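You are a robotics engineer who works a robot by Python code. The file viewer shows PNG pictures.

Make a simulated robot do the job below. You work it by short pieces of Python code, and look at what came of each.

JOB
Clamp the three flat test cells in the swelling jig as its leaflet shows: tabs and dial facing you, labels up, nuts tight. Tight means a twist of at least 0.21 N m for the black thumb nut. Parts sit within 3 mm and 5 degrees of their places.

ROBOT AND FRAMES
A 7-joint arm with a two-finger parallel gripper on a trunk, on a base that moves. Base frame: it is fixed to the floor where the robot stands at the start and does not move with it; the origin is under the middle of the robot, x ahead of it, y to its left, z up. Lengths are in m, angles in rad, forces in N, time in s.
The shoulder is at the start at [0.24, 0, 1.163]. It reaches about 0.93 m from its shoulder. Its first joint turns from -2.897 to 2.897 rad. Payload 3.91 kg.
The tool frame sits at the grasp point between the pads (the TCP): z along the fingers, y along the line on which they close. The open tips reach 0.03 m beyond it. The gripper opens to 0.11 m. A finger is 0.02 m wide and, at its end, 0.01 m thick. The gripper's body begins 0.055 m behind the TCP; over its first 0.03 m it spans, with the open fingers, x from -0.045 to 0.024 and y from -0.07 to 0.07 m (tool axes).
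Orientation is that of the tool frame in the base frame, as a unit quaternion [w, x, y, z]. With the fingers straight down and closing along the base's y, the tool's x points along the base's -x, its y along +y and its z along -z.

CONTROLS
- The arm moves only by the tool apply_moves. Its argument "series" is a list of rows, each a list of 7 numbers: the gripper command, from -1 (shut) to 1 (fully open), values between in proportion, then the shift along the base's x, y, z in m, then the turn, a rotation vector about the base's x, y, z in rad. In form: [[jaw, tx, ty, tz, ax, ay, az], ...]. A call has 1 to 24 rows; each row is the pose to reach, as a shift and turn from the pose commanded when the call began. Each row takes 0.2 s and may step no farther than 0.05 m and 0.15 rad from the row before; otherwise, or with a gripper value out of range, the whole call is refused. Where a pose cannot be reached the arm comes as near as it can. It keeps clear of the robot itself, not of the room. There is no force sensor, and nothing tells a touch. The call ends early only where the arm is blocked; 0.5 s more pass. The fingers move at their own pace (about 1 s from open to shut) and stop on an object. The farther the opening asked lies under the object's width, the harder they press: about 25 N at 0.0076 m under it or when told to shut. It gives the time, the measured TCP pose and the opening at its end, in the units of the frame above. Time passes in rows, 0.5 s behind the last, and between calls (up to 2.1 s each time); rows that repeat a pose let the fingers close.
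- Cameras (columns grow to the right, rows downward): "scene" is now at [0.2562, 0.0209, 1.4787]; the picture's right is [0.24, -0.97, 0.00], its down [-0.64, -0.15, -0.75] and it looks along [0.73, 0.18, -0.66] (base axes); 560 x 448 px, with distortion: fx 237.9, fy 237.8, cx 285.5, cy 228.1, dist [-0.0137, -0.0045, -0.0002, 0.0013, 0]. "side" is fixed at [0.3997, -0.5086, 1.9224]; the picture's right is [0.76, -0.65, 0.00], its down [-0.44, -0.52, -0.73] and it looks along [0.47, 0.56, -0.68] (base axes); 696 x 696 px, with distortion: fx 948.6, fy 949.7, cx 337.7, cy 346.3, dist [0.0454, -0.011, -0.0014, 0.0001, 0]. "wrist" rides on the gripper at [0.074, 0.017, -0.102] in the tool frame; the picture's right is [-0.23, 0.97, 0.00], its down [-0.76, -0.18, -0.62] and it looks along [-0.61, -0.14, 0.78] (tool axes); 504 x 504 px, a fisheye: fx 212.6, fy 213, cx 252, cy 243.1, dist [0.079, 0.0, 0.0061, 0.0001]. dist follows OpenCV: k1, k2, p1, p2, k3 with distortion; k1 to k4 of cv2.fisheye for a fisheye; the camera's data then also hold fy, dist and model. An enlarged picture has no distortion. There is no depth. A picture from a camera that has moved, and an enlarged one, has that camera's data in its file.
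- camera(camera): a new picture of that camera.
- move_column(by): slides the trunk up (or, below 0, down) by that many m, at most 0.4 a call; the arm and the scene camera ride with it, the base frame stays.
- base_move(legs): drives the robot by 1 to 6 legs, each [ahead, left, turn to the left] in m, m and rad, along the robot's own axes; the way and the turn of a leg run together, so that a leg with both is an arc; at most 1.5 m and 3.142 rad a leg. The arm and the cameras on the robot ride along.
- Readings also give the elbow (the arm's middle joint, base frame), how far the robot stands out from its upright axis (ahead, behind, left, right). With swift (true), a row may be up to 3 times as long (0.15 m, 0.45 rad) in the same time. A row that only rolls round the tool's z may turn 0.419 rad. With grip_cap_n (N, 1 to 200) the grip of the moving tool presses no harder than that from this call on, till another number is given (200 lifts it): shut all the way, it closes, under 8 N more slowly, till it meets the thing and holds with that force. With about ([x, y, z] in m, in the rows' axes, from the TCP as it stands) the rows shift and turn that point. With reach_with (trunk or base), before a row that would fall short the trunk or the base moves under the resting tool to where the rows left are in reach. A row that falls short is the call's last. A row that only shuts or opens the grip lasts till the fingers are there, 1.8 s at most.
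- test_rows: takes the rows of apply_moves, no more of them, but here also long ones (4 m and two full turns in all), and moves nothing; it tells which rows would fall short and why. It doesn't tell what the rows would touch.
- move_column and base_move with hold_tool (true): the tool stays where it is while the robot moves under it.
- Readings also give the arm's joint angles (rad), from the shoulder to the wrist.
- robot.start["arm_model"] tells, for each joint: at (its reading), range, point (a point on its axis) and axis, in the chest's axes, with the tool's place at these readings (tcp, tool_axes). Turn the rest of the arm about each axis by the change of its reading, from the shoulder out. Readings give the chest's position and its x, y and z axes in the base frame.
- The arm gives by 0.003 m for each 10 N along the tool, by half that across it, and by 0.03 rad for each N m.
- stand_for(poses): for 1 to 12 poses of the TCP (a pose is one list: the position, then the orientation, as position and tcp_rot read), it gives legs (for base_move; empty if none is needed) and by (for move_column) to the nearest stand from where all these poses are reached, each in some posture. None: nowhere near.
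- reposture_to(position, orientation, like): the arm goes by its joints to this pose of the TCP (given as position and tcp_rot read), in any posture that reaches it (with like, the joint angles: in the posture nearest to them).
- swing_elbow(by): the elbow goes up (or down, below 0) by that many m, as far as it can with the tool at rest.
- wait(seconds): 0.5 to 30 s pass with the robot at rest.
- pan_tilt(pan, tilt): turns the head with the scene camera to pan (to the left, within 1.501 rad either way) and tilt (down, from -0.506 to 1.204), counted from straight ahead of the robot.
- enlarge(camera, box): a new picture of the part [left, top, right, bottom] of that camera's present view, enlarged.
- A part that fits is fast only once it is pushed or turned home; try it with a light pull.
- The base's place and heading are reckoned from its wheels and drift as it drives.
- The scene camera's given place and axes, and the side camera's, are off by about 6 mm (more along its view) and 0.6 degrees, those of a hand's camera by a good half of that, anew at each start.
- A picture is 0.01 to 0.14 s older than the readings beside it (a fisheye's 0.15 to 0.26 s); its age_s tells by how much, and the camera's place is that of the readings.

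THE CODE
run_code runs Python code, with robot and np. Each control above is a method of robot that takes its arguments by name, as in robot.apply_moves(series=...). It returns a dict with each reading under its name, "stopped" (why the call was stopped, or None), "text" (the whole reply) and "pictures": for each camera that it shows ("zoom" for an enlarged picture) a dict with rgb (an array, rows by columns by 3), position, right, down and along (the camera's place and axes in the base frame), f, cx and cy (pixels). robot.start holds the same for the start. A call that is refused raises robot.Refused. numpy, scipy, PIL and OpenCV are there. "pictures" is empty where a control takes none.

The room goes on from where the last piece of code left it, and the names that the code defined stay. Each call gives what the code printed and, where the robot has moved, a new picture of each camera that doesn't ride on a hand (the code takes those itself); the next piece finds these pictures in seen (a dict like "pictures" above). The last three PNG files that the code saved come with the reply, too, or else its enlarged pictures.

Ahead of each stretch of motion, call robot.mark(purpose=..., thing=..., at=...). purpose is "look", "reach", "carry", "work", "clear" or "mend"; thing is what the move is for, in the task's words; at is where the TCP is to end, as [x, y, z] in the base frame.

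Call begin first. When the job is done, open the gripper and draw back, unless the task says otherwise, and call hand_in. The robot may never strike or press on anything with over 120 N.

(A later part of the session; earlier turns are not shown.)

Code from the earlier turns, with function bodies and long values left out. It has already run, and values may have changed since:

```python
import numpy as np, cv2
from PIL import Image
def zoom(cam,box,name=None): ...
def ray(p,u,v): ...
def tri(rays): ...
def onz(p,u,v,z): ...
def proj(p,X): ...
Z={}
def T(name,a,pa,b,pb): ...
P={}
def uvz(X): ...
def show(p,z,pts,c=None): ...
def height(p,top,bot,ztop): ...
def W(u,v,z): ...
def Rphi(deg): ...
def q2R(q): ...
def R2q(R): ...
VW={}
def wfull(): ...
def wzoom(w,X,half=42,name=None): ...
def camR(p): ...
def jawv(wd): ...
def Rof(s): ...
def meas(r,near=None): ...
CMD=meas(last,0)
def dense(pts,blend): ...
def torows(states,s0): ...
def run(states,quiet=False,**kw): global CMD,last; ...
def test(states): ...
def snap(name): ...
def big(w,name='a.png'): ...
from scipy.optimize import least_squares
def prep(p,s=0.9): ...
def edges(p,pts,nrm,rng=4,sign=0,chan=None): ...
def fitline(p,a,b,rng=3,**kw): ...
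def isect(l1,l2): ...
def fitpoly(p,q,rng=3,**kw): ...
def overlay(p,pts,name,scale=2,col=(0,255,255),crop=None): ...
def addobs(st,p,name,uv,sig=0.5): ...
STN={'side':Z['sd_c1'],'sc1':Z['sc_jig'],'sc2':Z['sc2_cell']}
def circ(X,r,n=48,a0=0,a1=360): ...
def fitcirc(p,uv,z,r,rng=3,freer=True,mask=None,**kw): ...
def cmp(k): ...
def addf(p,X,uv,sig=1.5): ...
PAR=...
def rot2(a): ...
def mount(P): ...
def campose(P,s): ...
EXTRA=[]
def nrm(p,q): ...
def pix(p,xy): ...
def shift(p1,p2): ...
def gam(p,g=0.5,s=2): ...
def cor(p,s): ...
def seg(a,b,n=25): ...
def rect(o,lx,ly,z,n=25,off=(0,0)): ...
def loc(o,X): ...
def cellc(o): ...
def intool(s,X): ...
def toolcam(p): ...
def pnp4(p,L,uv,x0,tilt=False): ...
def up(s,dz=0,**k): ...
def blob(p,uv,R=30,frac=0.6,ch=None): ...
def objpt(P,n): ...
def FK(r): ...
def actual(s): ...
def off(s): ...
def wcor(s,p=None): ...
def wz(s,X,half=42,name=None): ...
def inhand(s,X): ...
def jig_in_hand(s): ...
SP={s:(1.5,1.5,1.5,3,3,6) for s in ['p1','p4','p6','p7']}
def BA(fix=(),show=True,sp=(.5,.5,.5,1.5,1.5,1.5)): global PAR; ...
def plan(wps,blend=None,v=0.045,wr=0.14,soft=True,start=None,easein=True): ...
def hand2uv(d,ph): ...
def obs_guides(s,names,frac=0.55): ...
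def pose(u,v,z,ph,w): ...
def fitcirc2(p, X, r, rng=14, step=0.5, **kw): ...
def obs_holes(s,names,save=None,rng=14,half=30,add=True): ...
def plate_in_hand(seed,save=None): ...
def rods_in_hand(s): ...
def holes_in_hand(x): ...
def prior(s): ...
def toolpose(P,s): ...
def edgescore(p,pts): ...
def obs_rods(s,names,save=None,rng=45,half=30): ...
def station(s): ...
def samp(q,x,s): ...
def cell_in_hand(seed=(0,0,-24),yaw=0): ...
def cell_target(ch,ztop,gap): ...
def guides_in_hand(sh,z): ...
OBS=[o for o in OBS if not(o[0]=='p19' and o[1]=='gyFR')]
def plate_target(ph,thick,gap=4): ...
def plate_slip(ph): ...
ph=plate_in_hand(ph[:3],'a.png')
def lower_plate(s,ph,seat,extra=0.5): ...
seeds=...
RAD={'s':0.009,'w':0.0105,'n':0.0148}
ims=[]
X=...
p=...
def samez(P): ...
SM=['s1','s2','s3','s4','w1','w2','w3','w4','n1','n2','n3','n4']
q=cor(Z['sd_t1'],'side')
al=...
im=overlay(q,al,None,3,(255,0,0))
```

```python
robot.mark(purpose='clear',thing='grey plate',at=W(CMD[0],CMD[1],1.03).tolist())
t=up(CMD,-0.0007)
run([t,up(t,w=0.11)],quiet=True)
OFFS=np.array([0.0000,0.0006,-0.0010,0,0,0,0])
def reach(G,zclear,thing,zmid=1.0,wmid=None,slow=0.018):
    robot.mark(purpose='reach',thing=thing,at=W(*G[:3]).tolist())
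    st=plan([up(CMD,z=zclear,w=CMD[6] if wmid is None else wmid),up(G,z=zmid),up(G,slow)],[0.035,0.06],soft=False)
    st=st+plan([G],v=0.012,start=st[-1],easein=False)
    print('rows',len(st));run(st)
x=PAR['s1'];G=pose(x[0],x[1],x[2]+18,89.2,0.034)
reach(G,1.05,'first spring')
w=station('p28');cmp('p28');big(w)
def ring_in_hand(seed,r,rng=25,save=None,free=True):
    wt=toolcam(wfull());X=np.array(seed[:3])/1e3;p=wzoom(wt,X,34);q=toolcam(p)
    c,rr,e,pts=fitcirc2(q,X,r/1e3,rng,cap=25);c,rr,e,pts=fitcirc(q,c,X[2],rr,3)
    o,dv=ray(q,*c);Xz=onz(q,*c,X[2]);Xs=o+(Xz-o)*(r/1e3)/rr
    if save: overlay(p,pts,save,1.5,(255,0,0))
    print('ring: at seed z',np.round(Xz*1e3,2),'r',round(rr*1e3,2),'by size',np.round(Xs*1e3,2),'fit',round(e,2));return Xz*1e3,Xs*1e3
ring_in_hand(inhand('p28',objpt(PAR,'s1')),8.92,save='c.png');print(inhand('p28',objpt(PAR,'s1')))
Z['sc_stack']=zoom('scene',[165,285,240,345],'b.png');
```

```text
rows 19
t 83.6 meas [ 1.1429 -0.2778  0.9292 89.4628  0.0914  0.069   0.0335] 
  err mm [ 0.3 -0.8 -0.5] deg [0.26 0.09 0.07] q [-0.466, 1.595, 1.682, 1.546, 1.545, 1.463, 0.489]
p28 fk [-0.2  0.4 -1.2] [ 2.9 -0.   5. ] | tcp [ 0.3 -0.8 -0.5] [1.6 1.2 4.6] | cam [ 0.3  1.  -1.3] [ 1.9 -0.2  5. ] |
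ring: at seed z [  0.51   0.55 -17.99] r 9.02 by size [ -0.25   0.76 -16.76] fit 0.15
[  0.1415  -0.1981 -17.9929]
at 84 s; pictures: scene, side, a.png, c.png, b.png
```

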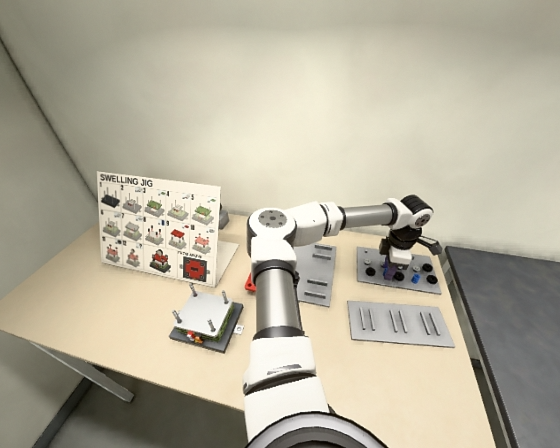

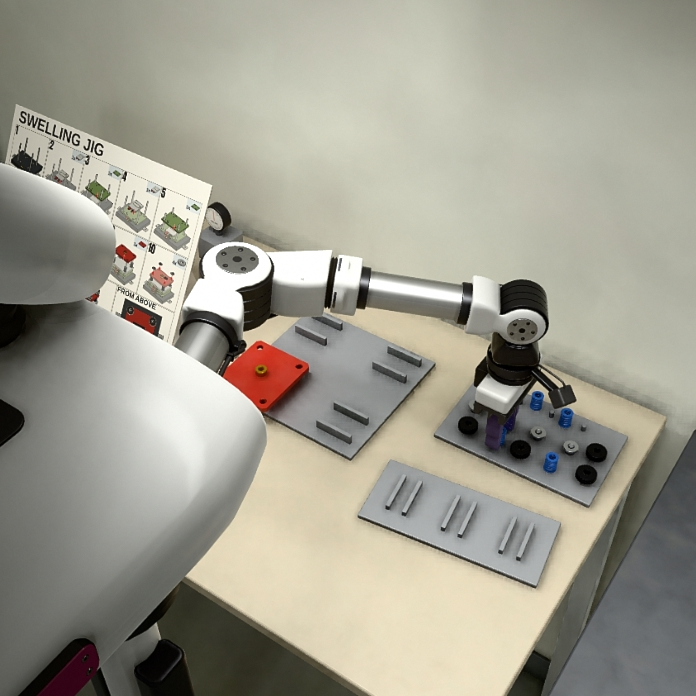

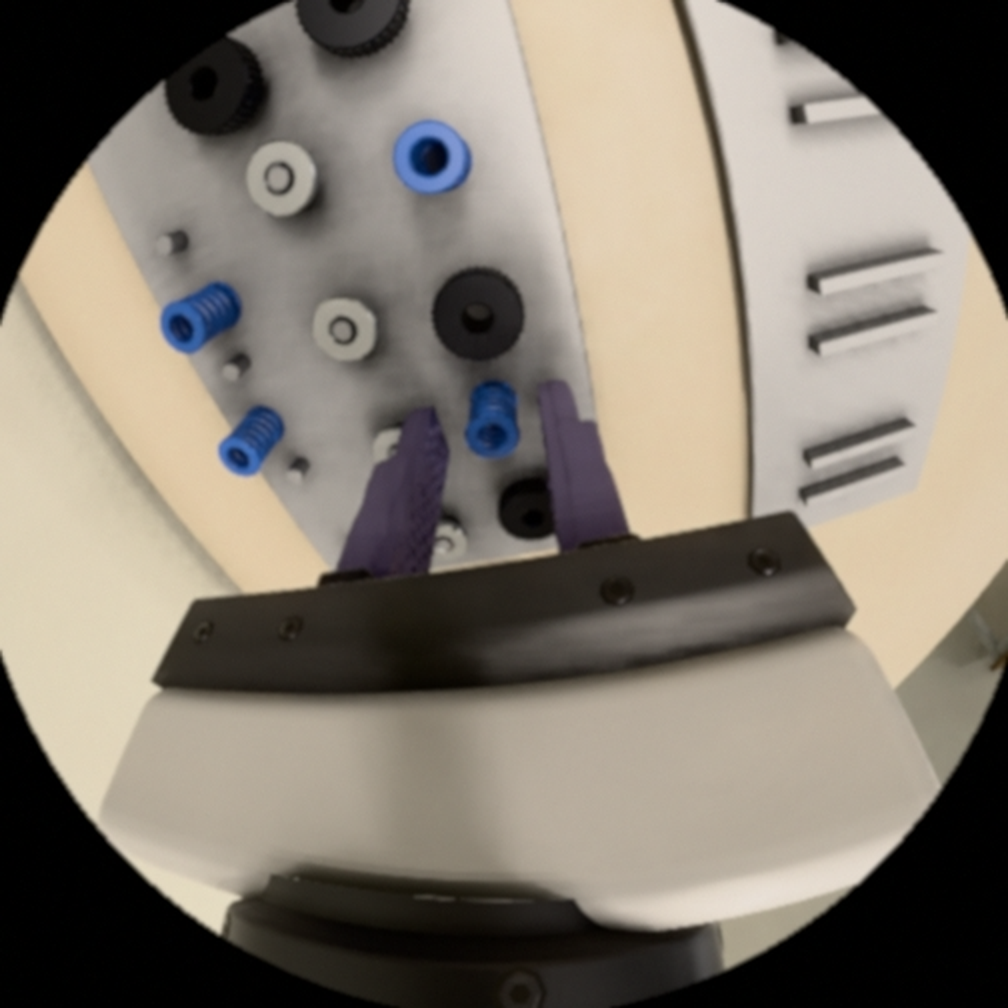

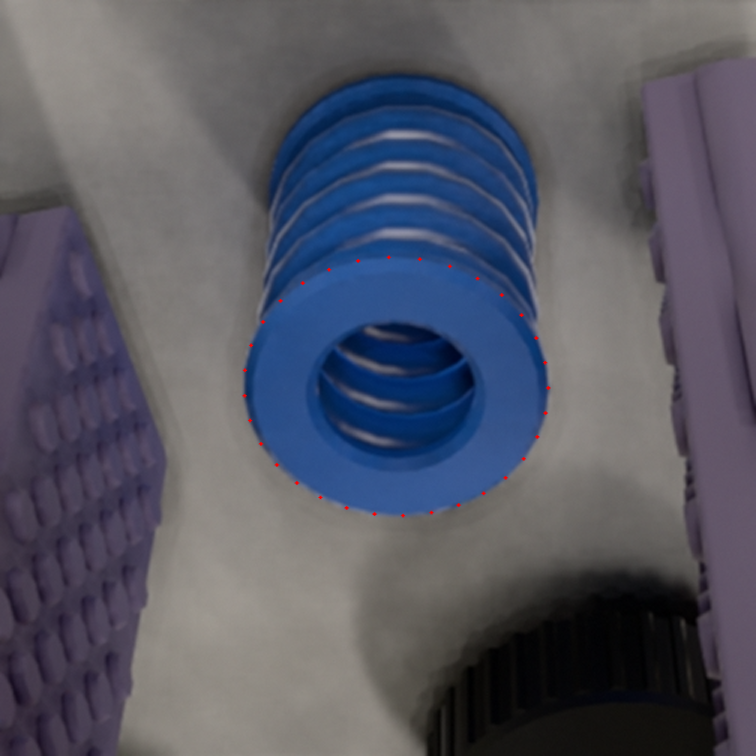

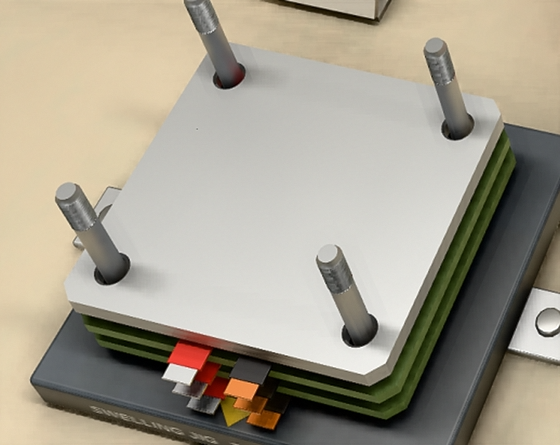

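```python
def obs_ring(s,n,r,dz=0,rng=20,half=30,tol=0.25):
    X=objpt(PAR,n)+[0,0,dz/1e3];p=wz(s,X,half);q=cor(p,s);c,rr,e,pts=fitcirc2(q,X,r/1e3,rng,cap=25);c,rr,e,pts=fitcirc(q,c,X[2],rr,2)
    ok=abs(rr*1e3-r)<tol and e<0.6
    Xc=onz(q,*c,X[2])-[0,0,dz/1e3];print(n,np.round(uvz(Xc)*1e3-PAR[n],2),round(rr*1e3,2),round(e,2),ok)
    if ok: addobs(s,p,n,proj(q,Xc)[0],1.2)
    return cv2.resize(overlay(p,pts,None,1,(255,0,0)),(380,380))
ims=[obs_ring('p28',n,9.0,-0.3) for n in ['s1','s2','s3','s4']]+[obs_ring('p28',n,5.0,0,tol=0.4) for n in ['w3','w4']]+[obs_ring('p28','n2',4.8,0,tol=0.4)]
ims.append(ims[-1]*0);Image.fromarray(np.vstack([np.hstack(ims[:4]),np.hstack(ims[4:])])).save('a.png')
def scene_cam(p,rods={},save=None):
    # scene picture with the calibrated mount; trunk height fitted on rod tips
    o,R=campose(PAR,'sc2');q=dict(p);q.update(position=o+(p['position']-STN['sc2']['position'])*[0,0,1],right=R[:,0],down=R[:,1],along=R[:,2])
    if rods:
        E=[]
        for n in rods:
            X=objpt(PAR,'rod'+n);c,rr,e,pts=fitcirc2(q,X,0.00295,6,cap=25);E.append((X,c))
        o0=q['position'].copy()
        def f(x): q['position']=o0+np.array([x[1],x[2],x[0]])/1e3;return np.r_[np.concatenate([proj(q,X)[0]-c for X,c in E]),x[1:]/0.3]
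        s=least_squares(f,[0,0,0]);f(s.x);print('scene fit',s.x,np.abs(s.fun).max())
    return q
def plate_outline(z):
    J=PAR['jig'];c=[(-51,53),(-51,-53),(-46,-58),(46,-58),(51,-53),(51,53),(46,58),(-46,58)]
    c=[W(*((J[:2]+rot2(J[3])@a)/1e3),z/1e3) for a in c];return np.vstack([seg(c[i],c[(i+1)%8],12) for i in range(8)])
q=scene_cam(Z['sc_stack'],['FL','FR','BR'])
overlay(Z['sc_stack'],proj(q,plate_outline(PAR['jig'][2]-49)),'b.png',2,(255,0,0));
```

```text
s1 [-0.66  0.51  0.  ] 9.03 0.1 True
s2 [-0.5  -0.18  0.  ] 9.03 0.24 True
s3 [0.35 0.35 0.  ] 9.01 0.1 True
s4 [ 0.13 -0.    0.  ] 9.01 0.11 True
w3 [-0.78 -0.2   0.  ] 5.08 0.1 True
w4 [-0.5  -0.44  0.  ] 5.07 0.12 True
n2 [-1.1 -0.   0. ] 4.75 0.22 True
scene fit [ 0.8419  0.0602 -0.0028] 0.2847552798880315
at 84 s; pictures: a.png, b.png
```

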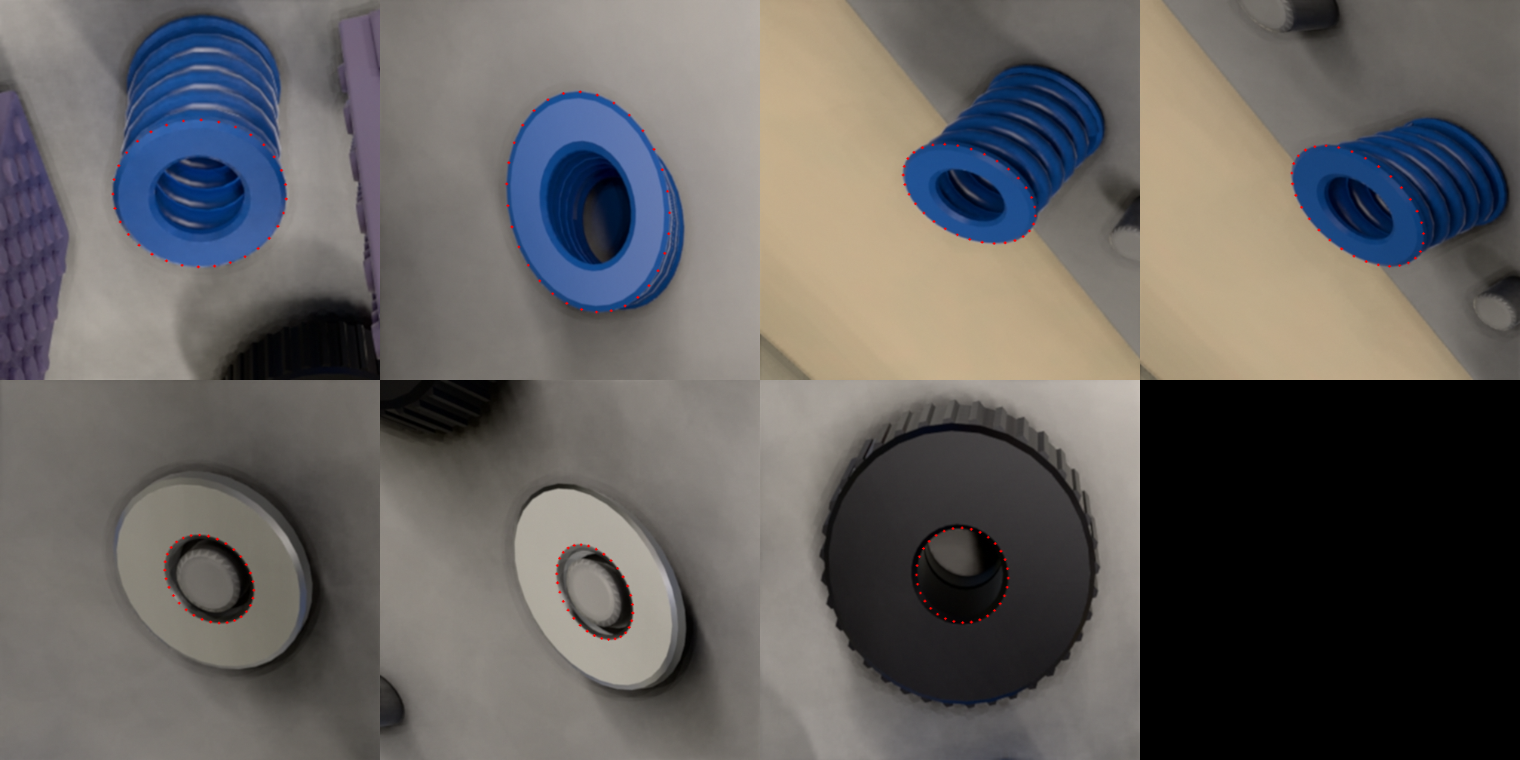

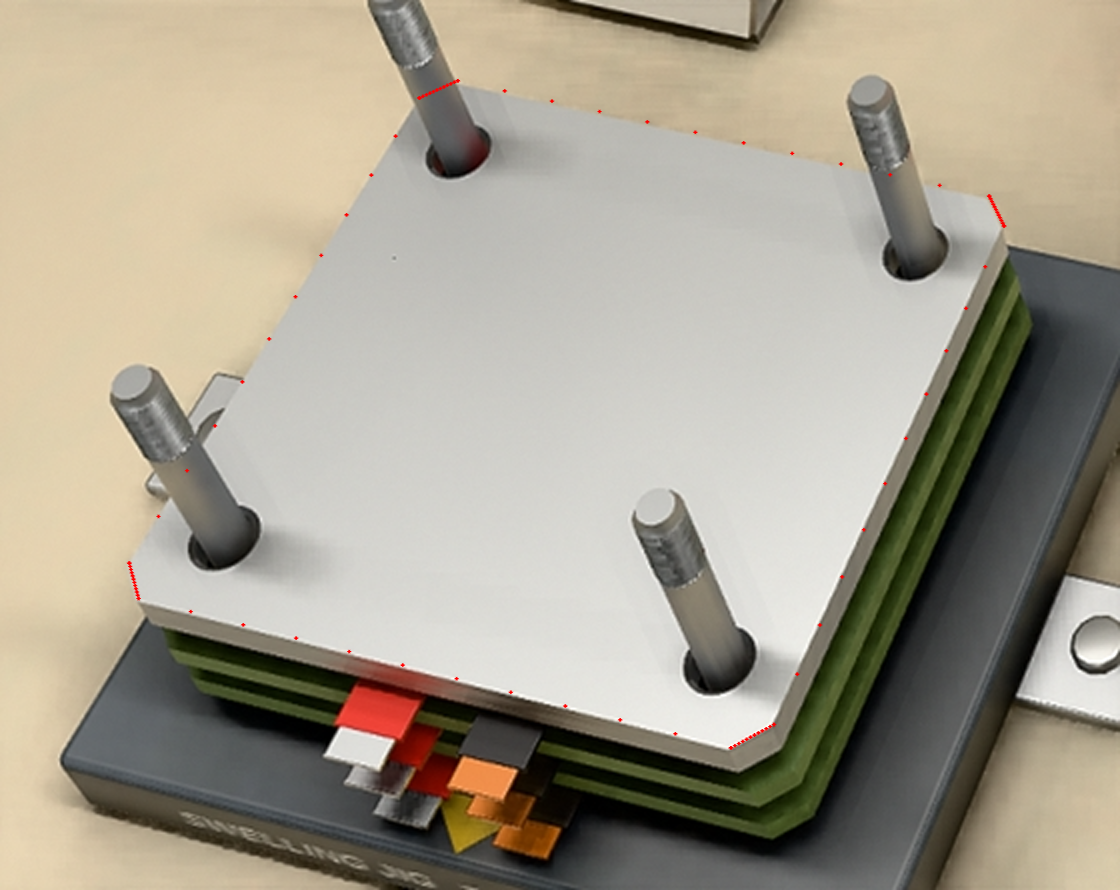

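```python
import time
OBS=[o for o in OBS if not(o[0]=='p28' and o[1]=='n2')];obs_ring('p28','n2',5.2,0,tol=0.3)
t0=time.time();BA(show=SM+['@p28']);print(time.time()-t0)
def localize(s):
    O=[o for o in OBS if o[0]==s];X=np.array([objpt(PAR,o[1]) for o in O]);toolpose(PAR,s)
    def f(x):
        P=dict(PAR);P['@'+s]=x;o,R=campose(P,s);c=(X-o)@R
        return np.r_[((c[:,:2]/c[:,2:]-np.array([a[2] for a in O]))/np.array([a[3] for a in O])[:,None]).ravel(),x/np.array(SP[s])]
    r=least_squares(f,PAR['@'+s]);PAR['@'+s]=r.x;print('loc',s,np.round(r.x,2),'res',np.abs(r.fun[:-6]).max().round(1),'off',np.round(off(s)[:3]*1e3,2),np.round(off(s)[3:6],2))
x=inhand('p28',objpt(PAR,'s1'));print(x)
t=CMD.copy();t[:2]+=hand2uv(x,CMD[3])[:2]/1e3*0.7
run([up(t,w=0.028),up(t,w=0)],grip_cap_n=15)
a,b=ring_in_hand([0,0,x[2]-0.3],9.02);sp=b+[0,0,0.3]
def rodxy(k): return uvz(objpt(PAR,'rod'+k))*1e3
OJ=np.array([0.0,0.7,-1.6,0.1])
def ring_target(k,xh,h,gap,ph_=89.2):
    R=rodxy(k);xy=R[:2]-rot2(ph_)@xh[:2]
    return np.array([(xy[0]-OJ[0])/1e3,(xy[1]-OJ[1])/1e3,(R[2]+gap+h-xh[2]-OJ[2])/1e3,ph_-OJ[3],0,0,CMD[6]])
def carry(H,thing,zend,lift=0.05,apex=0.022):
    robot.mark(purpose='carry',thing=thing,at=W(H[0],H[1],zend).tolist())
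    mid=up(H,apex+0.004);mid[0]+=0.07;mid[1]-=0.14;mid[3]=CMD[3]+(H[3]-CMD[3])*0.8
    st=plan([up(CMD,lift),mid,up(H,apex),H],[0.03,0.08,0.02]);print('rows',len(st));run(st)
H=ring_target('BL',sp,24,4);print(H)
carry(H,'first spring',0.978)
w=station('p29');cmp('p29');big(w)
zoom('scene',[150,255,250,335],'b.png');
```

```text
n2 [-0.85 -0.14  0.  ] 5.0 0.07 True
s1 [1142.37 -276.39  910.81] +- [0.3 0.3 0.7]
s2 [1137.3  -358.83  910.66] +- [0.4 0.3 0.7]
s3 [1236.11 -291.54  910.66] +- [0.4 0.3 0.7]
s4 [1227.74 -341.68  910.64] +- [0.5 0.3 0.7]
w1 [1179.79 -219.26  898.26] +- [0.4 0.3 0.7]
w2 [1180.25 -269.3   898.3 ] +- [0.4 0.3 0.7]
w3 [1180.95 -319.62  898.38] +- [0.4 0.3 0.7]
w4 [1181.62 -369.55  898.37] +- [0.4 0.3 0.7]
n1 [1137.72 -228.52  901.27] +- [0.4 0.3 0.7]
n2 [1137.93 -312.22  901.23] +- [0.3 0.3 0.7]
n3 [1147.17 -407.5   901.24] +- [0.5 0.4 0.7]
n4 [1192.33 -403.75  901.23] +- [0.6 0.4 0.8]
@p28 [ 0.54  0.23 -0.77 -0.05  0.23 -0.16] +- [0.3 0.3 0.4 1.5 1.4 1.1]
cost 104.5 rms 0.49 bad []
7.781393051147461
[  0.0614   0.6146 -17.0944]
t 85.4 meas [ 1.1424 -0.2777  0.9294 89.4628  0.0914  0.069   0.0167] 
  err mm [ 0.2 -0.8 -0.3] deg [0.26 0.09 0.07] q [-0.468, 1.595, 1.682, 1.548, 1.545, 1.463, 0.489]
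ring: at seed z [ -0.08   0.03 -17.39] r 8.97 by size [  0.28  -0.08 -18.  ] fit 0.09
[ 0.9234  0.2386  1.032  89.1     0.      0.      0.    ]
rows 17
t 89.1 meas [ 0.922   0.2383  1.0309 88.8902  0.      0.      0.0167] 
  err mm [-1.4 -0.2 -1.1] deg [-0.21  0.    0.  ] q [-1.801, 1.634, 1.442, 1.923, 1.466, 1.669, 1.445]
p29 fk [-0.5  0.5 -0.5] [-0.6 -0.5 -3.2] | tcp [-1.4 -0.2 -1.1] [ 0.   0.  -3.7] | cam [ 1.   0.3 -1.9] [-1.8 -0.7 -2.6] |
at 89 s; pictures: scene, side, a.png, b.png
```

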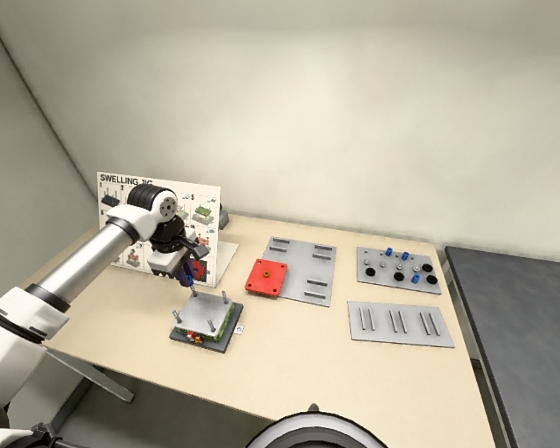

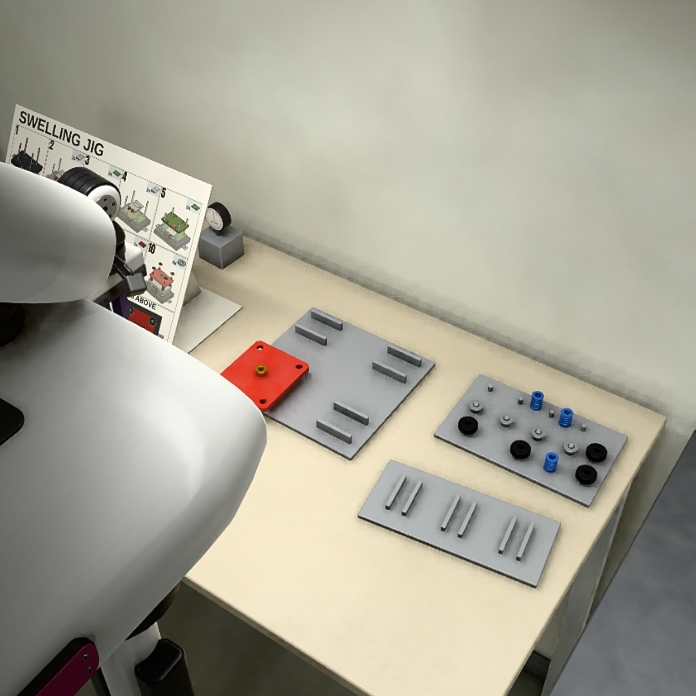

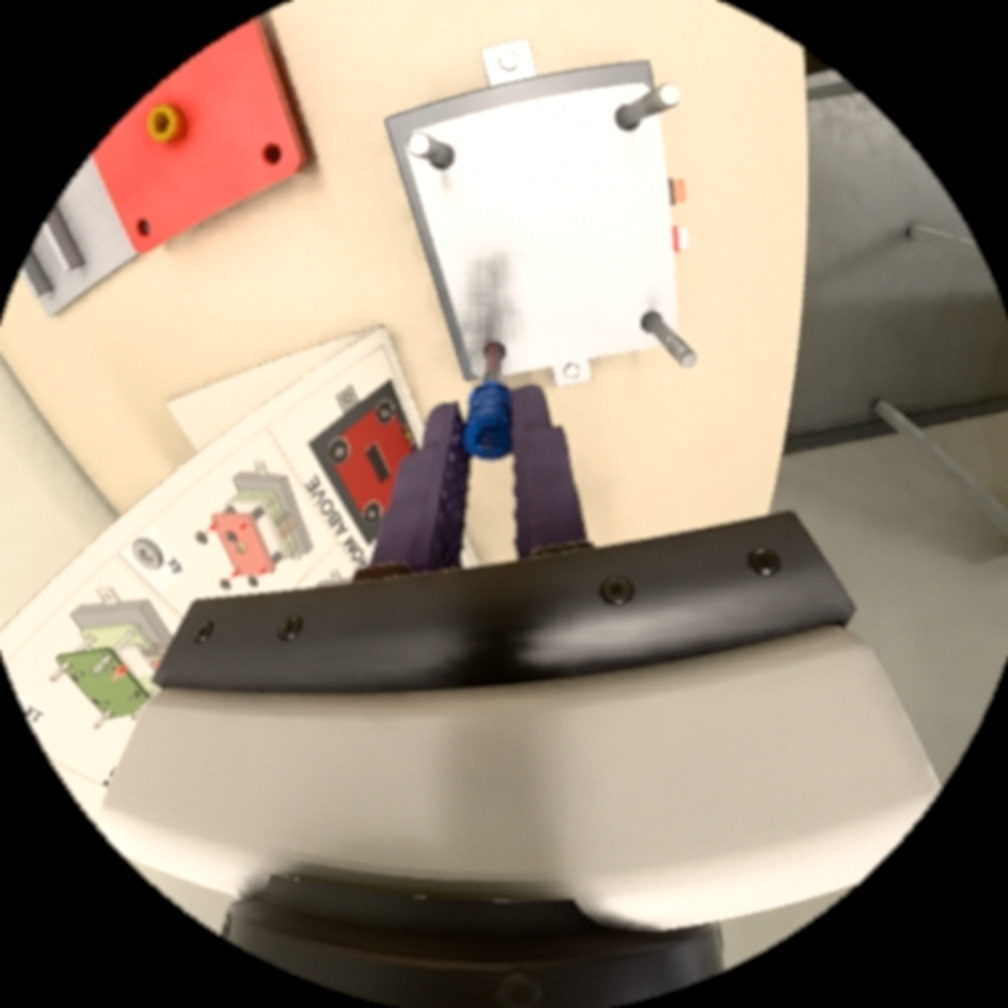

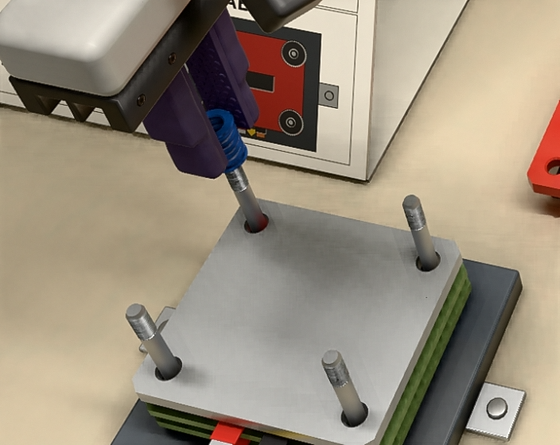

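```python
obs_rods('p29',['rodFL','rodFR','rodBR'],'c.png',25);obs_holes('p29',['redFL','redBL'],None);localize('p29')
a,b=ring_in_hand(sp-[0,0,0.3],9.0)
def show_held(c,prof,name='a.png',half=34,extra=None):
    wt=toolcam(wfull());p=wzoom(wt,(np.array(c)+[0,0,prof[-1][1]/2])/1e3,half);q=toolcam(p)
    pts=np.vstack([circ((np.array(c)+[0,0,dz])/1e3,r/1e3,40) for r,dz in prof]+([] if extra is None else [extra]))
    im=overlay(p,proj(q,pts),None,1.6,(255,0,0));Image.fromarray((255*(im/255.)**0.7).astype(np.uint8)).save(name)
R_=inhand('p29',objpt(PAR,'rodBL'));print('rod in hand',R_)
show_held(a+[0,0,0.3],[(9,-0.3),(9,-23.7)],extra=np.vstack([circ((R_+[0,0,-z])/1e3,0.004,20) for z in (20,30,40)]),half=42)
```

```text
rodFL [ 1.  -3.2] 2.97 0.17 11.5 True
rodFR [-0.1 -2.8] 2.98 0.15 29.3 True
rodBR [ 0.3 -2.8] 2.99 0.14 40.9 True
redFL [ 0.3 -0.7] 5.73 0.06 True
redBL [ 0.3 -0.1] 5.64 0.2 True
loc p29 [ 0.08  0.25  0.14 -0.38  0.11 -0.75] res 0.3 off [-0.33  0.76 -1.01] [-0.23 -0.05 -0.02]
ring: at seed z [  0.24  -0.09 -18.  ] r 8.97 by size [  0.46  -0.15 -18.35] fit 0.17
rod in hand [  0.2712  -0.3954 -46.2822]
at 89 s; pictures: c.png, a.png
```

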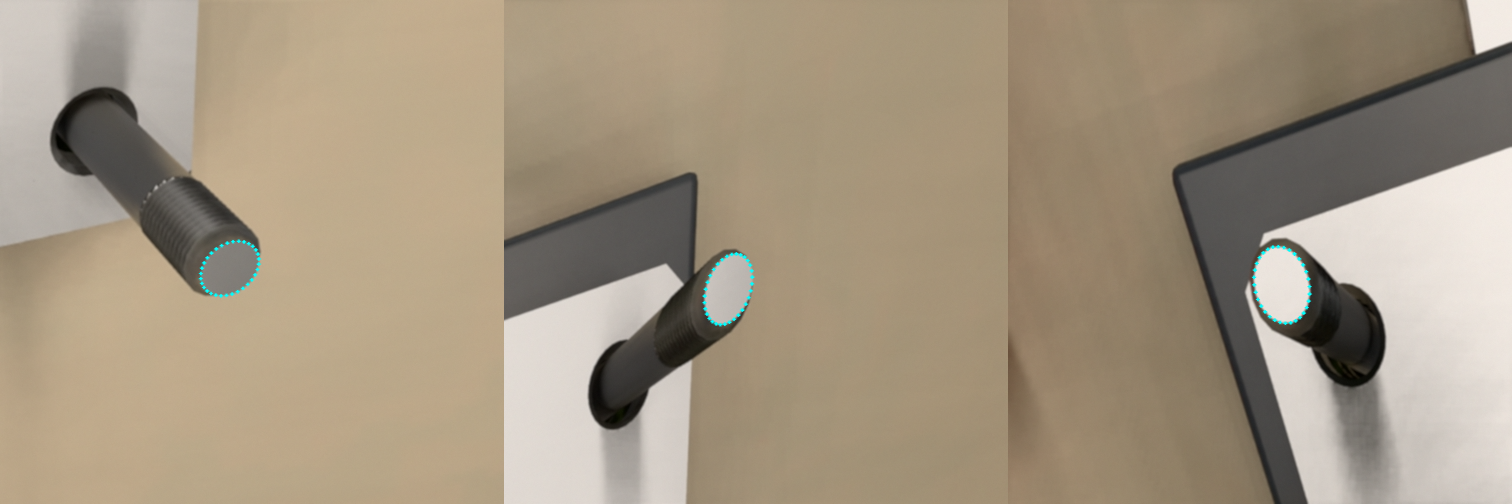

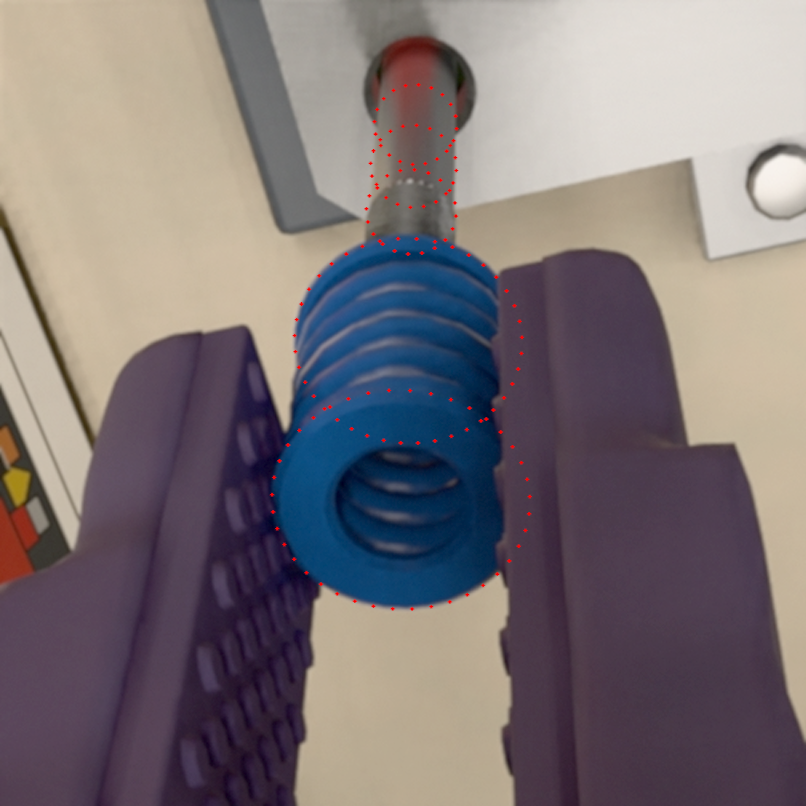

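```python
def lower_ring(s,k,xh,h,seat,gain=0.8):
    R_=inhand(s,objpt(PAR,'rod'+k));dh=R_-(np.array(xh)-[0,0,h]);dd=hand2uv(dh,CMD[3]);print('to rod',np.round(dh,2))
    t=CMD.copy()
    if np.linalg.norm(dd[:2])>0.35: t[:2]+=dd[:2]/1e3*gain
    e=up(t,(dd[2]-seat)/1e3)
    st=[up(t,-0.0025),up(t,-0.0065),up(t,-0.012)]
    if e[2]<t[2]-0.022: st+=plan([up(e,0.003)],v=0.015,soft=False,start=st[-1],easein=False)
    return st+[e]
def release(thing,wd):
    robot.mark(purpose='clear',thing=thing,at=W(CMD[0],CMD[1],1.035).tolist())
    run([up(CMD,w=wd)],quiet=True)
run(lower_ring('p29','BL',a+[0,0,0.3],24,49.2))
zoom('wrist',[185,150,305,270],'a.png')
release('first spring',0.034)
x=PAR['s2'];G=pose(x[0],x[1],x[2]+17.5,89.2,0.034)
reach(G,1.05,'second spring')
w=station('p30');cmp('p30')
ims=[obs_ring('p30',n,9.0,-0.3) for n in ['s2','s4']]+[obs_ring('p30','w4',5.05,0,tol=0.3)]+[obs_ring('p30',n,5.1,0,tol=0.3) for n in['n3','n4']];localize('p30')
Image.fromarray(np.hstack(ims)).save('c.png')
zoom('scene',[165,275,245,339],'b.png');
print(inhand('p30',objpt(PAR,'s2')))
```

```text
to rod [ 0.03 -0.31 -4.59]
t 91.0 meas [ 0.9225  0.239   0.978  88.8902  0.      0.      0.0167] 
  err mm [-0.9  0.5 -0.3] deg [-0.21  0.    0.  ] q [-1.808, 1.571, 1.538, 1.939, 1.559, 1.6, 1.443]
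rows 21
t 96.4 meas [ 1.1371 -0.3599  0.928  88.8902  0.      0.      0.0339] 
  err mm [-0.2 -0.4 -1.2] deg [-0.31  0.    0.  ] q [-0.272, 1.588, 1.686, 1.428, 1.539, 1.459, 0.422]
p30 fk [-0.   0.6 -0.3] [ 0.4 -1.8 -4. ] | tcp [-0.2 -0.4 -1.2] [ 0.   0.  -5.4] | cam [ 0.6  0.6 -0.2] [-0.8 -2.7 -4.3] |
s2 [-0.51  0.38  0.  ] 9.01 0.16 True
s4 [0.09 0.61 0.  ] 9.01 0.21 True
w4 [-0.31  0.07  0.  ] 5.05 0.13 True
n3 [-0.95  0.09  0.  ] 4.98 0.09 True
n4 [-0.61  0.04  0.  ] 4.98 0.13 True
loc p30 [ 0.74  0.22 -0.6  -1.19  0.3   2.08] res 2.2 off [ 0.76  0.59 -1.14] [-0.11 -0.04 -0.07]
[  0.0141   0.7809 -17.3592]
at 96 s; pictures: scene, side, a.png, c.png, b.png
```

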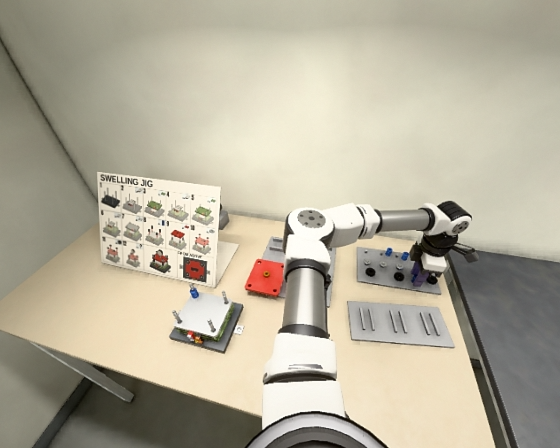

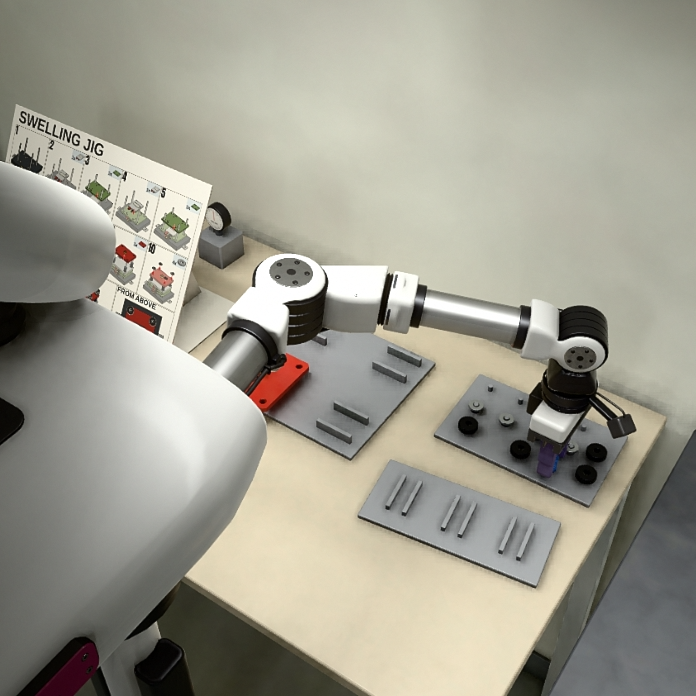

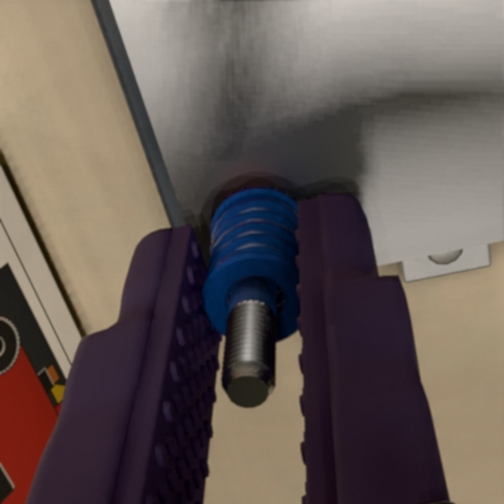

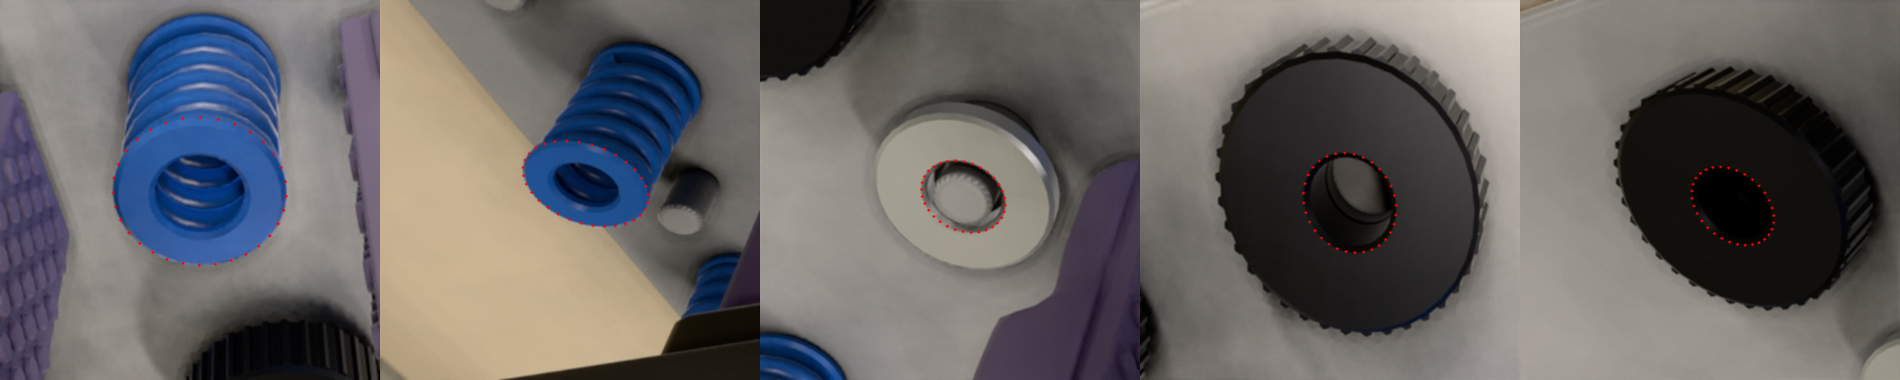

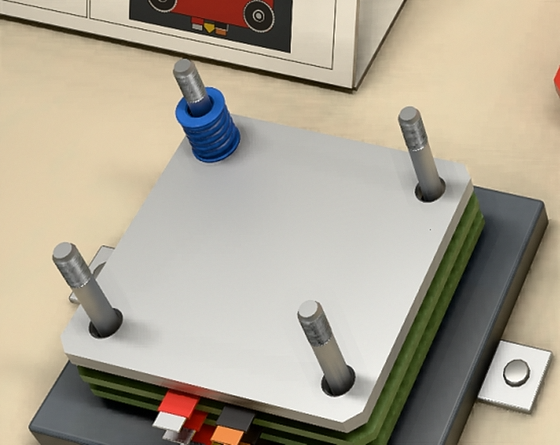

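```python
BA(show=['s2','s3','s4','n3','n4','w4'])
def grip_ring(s,n,r,wpre,cap,dzr=-0.3):
    x=inhand(s,objpt(PAR,n));t=CMD.copy();t[:2]+=hand2uv(x,CMD[3])[:2]/1e3*0.7
    run([up(t,w=wpre),up(t,w=0)],grip_cap_n=cap)
    a,b=ring_in_hand([0,0,x[2]+dzr],r);return (a+b)/2-[0,0,dzr]
def hover_check(s,k,xh,r,prof,dzr=-0.3):
    station(s);cmp(s)
    obs_rods(s,['rod'+j for j in VIS[k]],'c.png',25)
    localize(s)
    a,b=ring_in_hand(np.array(xh)+[0,0,dzr],r);xh=(a+b)/2-[0,0,dzr]
    R_=inhand(s,objpt(PAR,'rod'+k));print('rod in hand',R_,'part',xh)
    show_held(xh,prof,extra=np.vstack([circ((R_+[0,0,-z])/1e3,0.004,20) for z in (10,20)]),half=42)
    return xh
VIS={'BL':['FL','FR','BR'],'FL':['FR','BR','BL'],'BR':['FR','FL'],'FR':['BR','BL']}
sp=grip_ring('p30','s2',9.0,0.028,15)
OJ=np.array([-0.1,0.7,-1.3,0.0])
H=ring_target('FL',sp,24,4);carry(H,'second spring',0.978)
sp=hover_check('p31','FL',sp,9.0,[(9,-0.3),(9,-23.7)])
```

```text
s2 [1137.14 -358.84  910.73] +- [0.3 0.3 0.7]
s3 [1235.89 -291.6   910.8 ] +- [0.4 0.3 0.7]
s4 [1227.47 -341.7   910.85] +- [0.4 0.3 0.7]
w4 [1181.58 -369.62  898.23] +- [0.3 0.3 0.7]
n3 [1146.55 -407.53  901.46] +- [0.4 0.3 0.7]
n4 [1191.77 -403.82  901.46] +- [0.4 0.3 0.7]
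cost 106.9 rms 0.49 bad []
t 98.0 meas [ 1.1369 -0.3597  0.9278 89.3022 -0.0915 -0.0689  0.0167] 
  err mm [ 0.1 -0.3 -1.4] deg [ 0.1  -0.09 -0.07] q [-0.272, 1.588, 1.686, 1.429, 1.539, 1.459, 0.414]
ring: at seed z [  0.63  -0.26 -17.65] r 9.0 by size [  0.67  -0.27 -17.71] fit 0.12
rows 19
t 102.1 meas [ 0.8458  0.2395  1.03   89.3022 -0.0915 -0.0689  0.0167] 
  err mm [-1.5  0.2 -1.4] deg [ 0.1  -0.09 -0.07] q [-2.023, 1.639, 1.429, 2.091, 1.443, 1.656, 1.489]
p31 fk [-0.8  0.6  0.1] [ 2.  -3.7  3.9] | tcp [-1.5  0.2 -1.4] [-1.6 -1.2  1.8] | cam [-0.4  0.7 -1.2] [ 1.2 -2.1  4.5] |
rodFR [0.3 5.4] 3.01 0.16 42.6 True
rodBR [-0.1  4.8] 2.99 0.13 12.8 True
rodBL [0.1 7. ] 2.98 0.09 8.7 True
loc p31 [ 0.12 -0.46 -0.63 -0.36 -0.   -0.21] res 0.3 off [-0.83  0.17 -1.44] [ 0.21  0.1  -0.21]
ring: at seed z [  0.77  -0.24 -17.68] r 9.06 by size [  0.27  -0.1  -16.86] fit 0.09
rod in hand [  1.111   -0.8293 -45.2396] part [  0.5185  -0.1693 -16.9712]
at 102 s; pictures: scene, side, c.png, a.png
```

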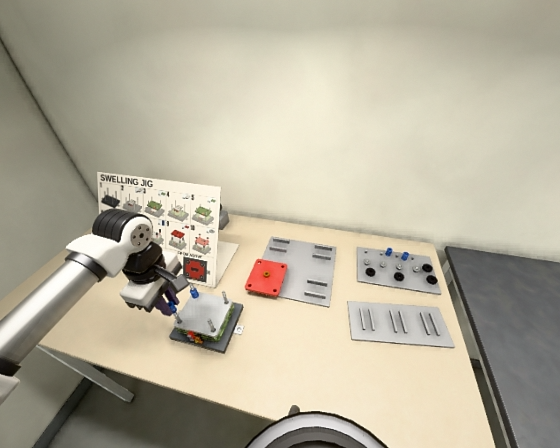

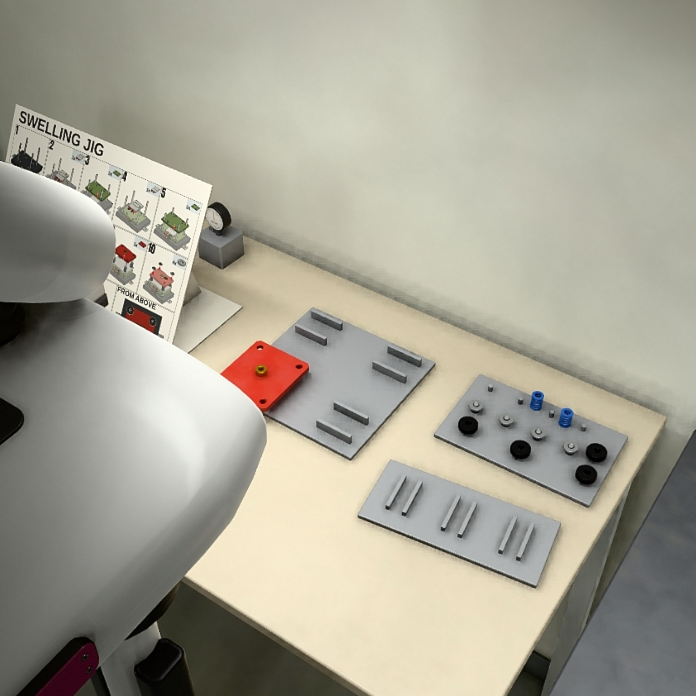

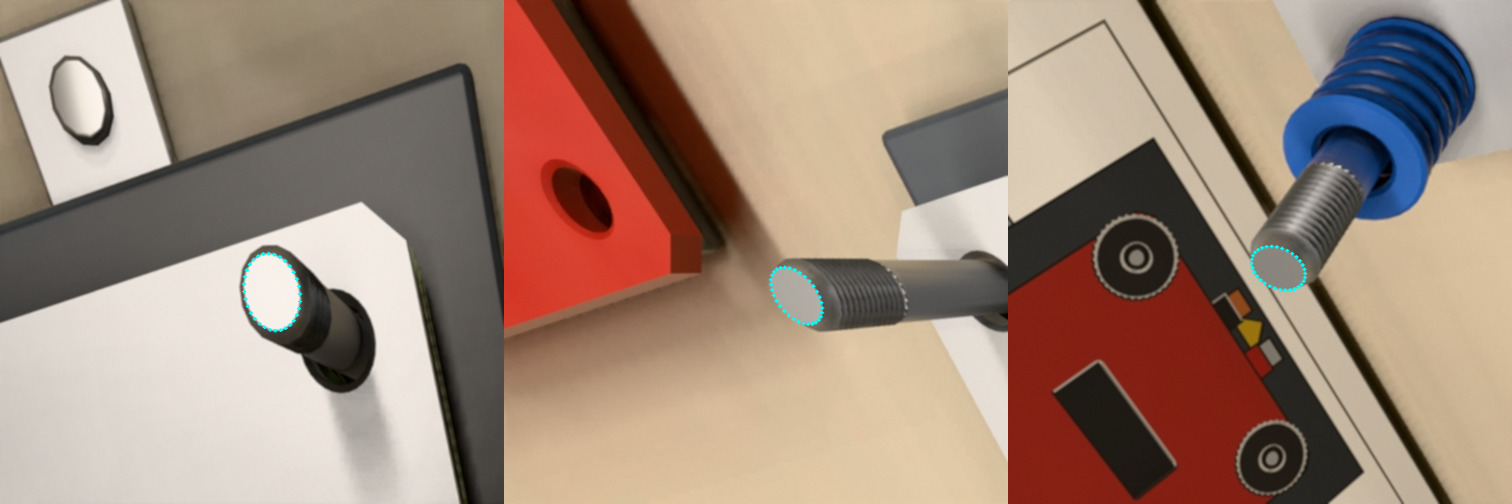

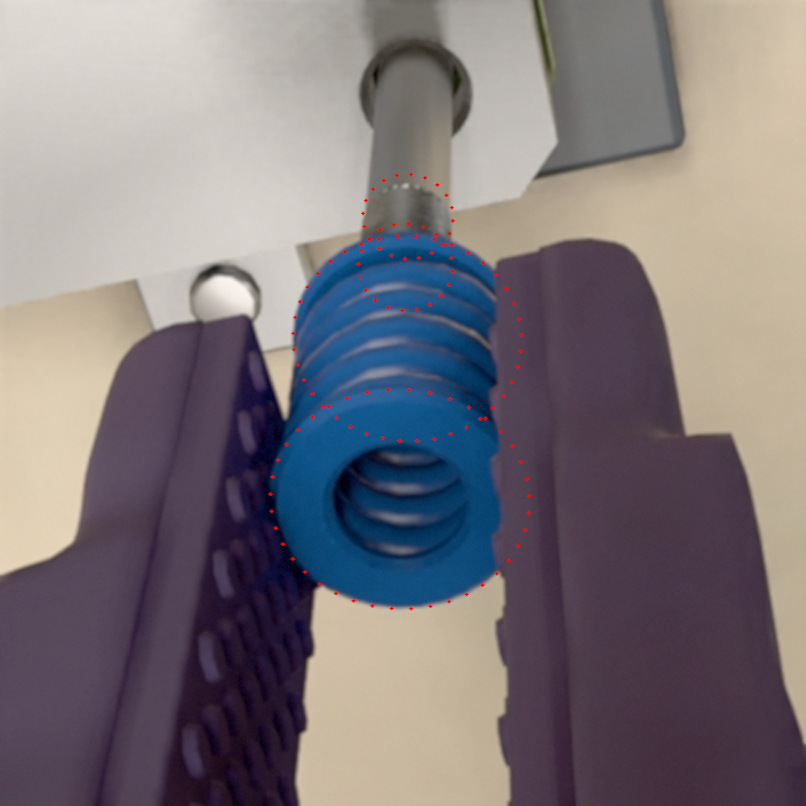

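```python
run(lower_ring('p31','FL',sp,24,49.2))
zoom('wrist',[185,150,305,270],'a.png')
release('second spring',0.034)
OFFS=np.array([0.0005,0.0006,-0.0013,0,0,0,0])
x=PAR['s3'];G=pose(x[0],x[1],x[2]+17.5,89.2,0.034)
reach(G,1.05,'third spring')
w=station('p32');cmp('p32')
ims=[obs_ring('p32',n,9.0,-0.3) for n in ['s3','s4']]+[obs_ring('p32',n,5.05,0,tol=0.3) for n in ['w3','w4']]+[obs_ring('p32',n,5.0,0,tol=0.3) for n in['n2']];localize('p32')
Image.fromarray(np.hstack(ims)).save('c.png')
zoom('scene',[165,275,245,339],'b.png');
print(inhand('p32',objpt(PAR,'s3')))
```

```text
to rod [ 0.59 -0.66 -4.27]
t 104.2 meas [ 0.8473  0.2392  0.9769 89.3022  0.0689 -0.0915  0.0167] 
  err mm [-0.5 -0.6 -1. ] deg [ 0.1   0.07 -0.09] q [-2.023, 1.578, 1.543, 2.103, 1.552, 1.59, 1.487]
rows 21
t 109.0 meas [ 1.2351 -0.2908  0.9288 89.3022  0.0915  0.0689  0.0335] 
  err mm [-0.3  1.4 -0.8] deg [0.1  0.09 0.07] q [-0.244, 1.578, 1.689, 1.054, 1.508, 1.471, 0.761]
p32 fk [0.6 0.6 0.3] [ 0.8 -2.1  3.7] | tcp [-0.3  1.4 -0.8] [1.6 1.2 1.8] | cam [ 0.5  1.1 -1.7] [ 0.6 -0.6  2. ] |
s3 [ 0.45 -0.92  0.  ] 8.94 0.22 True
s4 [ 0.64 -0.14  0.  ] 9.02 0.08 True
w3 [ 1.47 -0.37  0.  ] 4.94 0.14 True
w4 [1.45 0.48 0.  ] 4.95 0.14 True
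n2 [ 2.23 -0.52  0.  ] 4.86 0.1 True
loc p32 [-0.78 -0.52  2.1  -0.79  0.44  0.2 ] res 0.8 off [-0.31  0.32  1.34] [ 0.22  0.01 -0.08]
[  0.2863  -0.7826 -20.139 ]
at 109 s; pictures: scene, side, a.png, c.png, b.png
```

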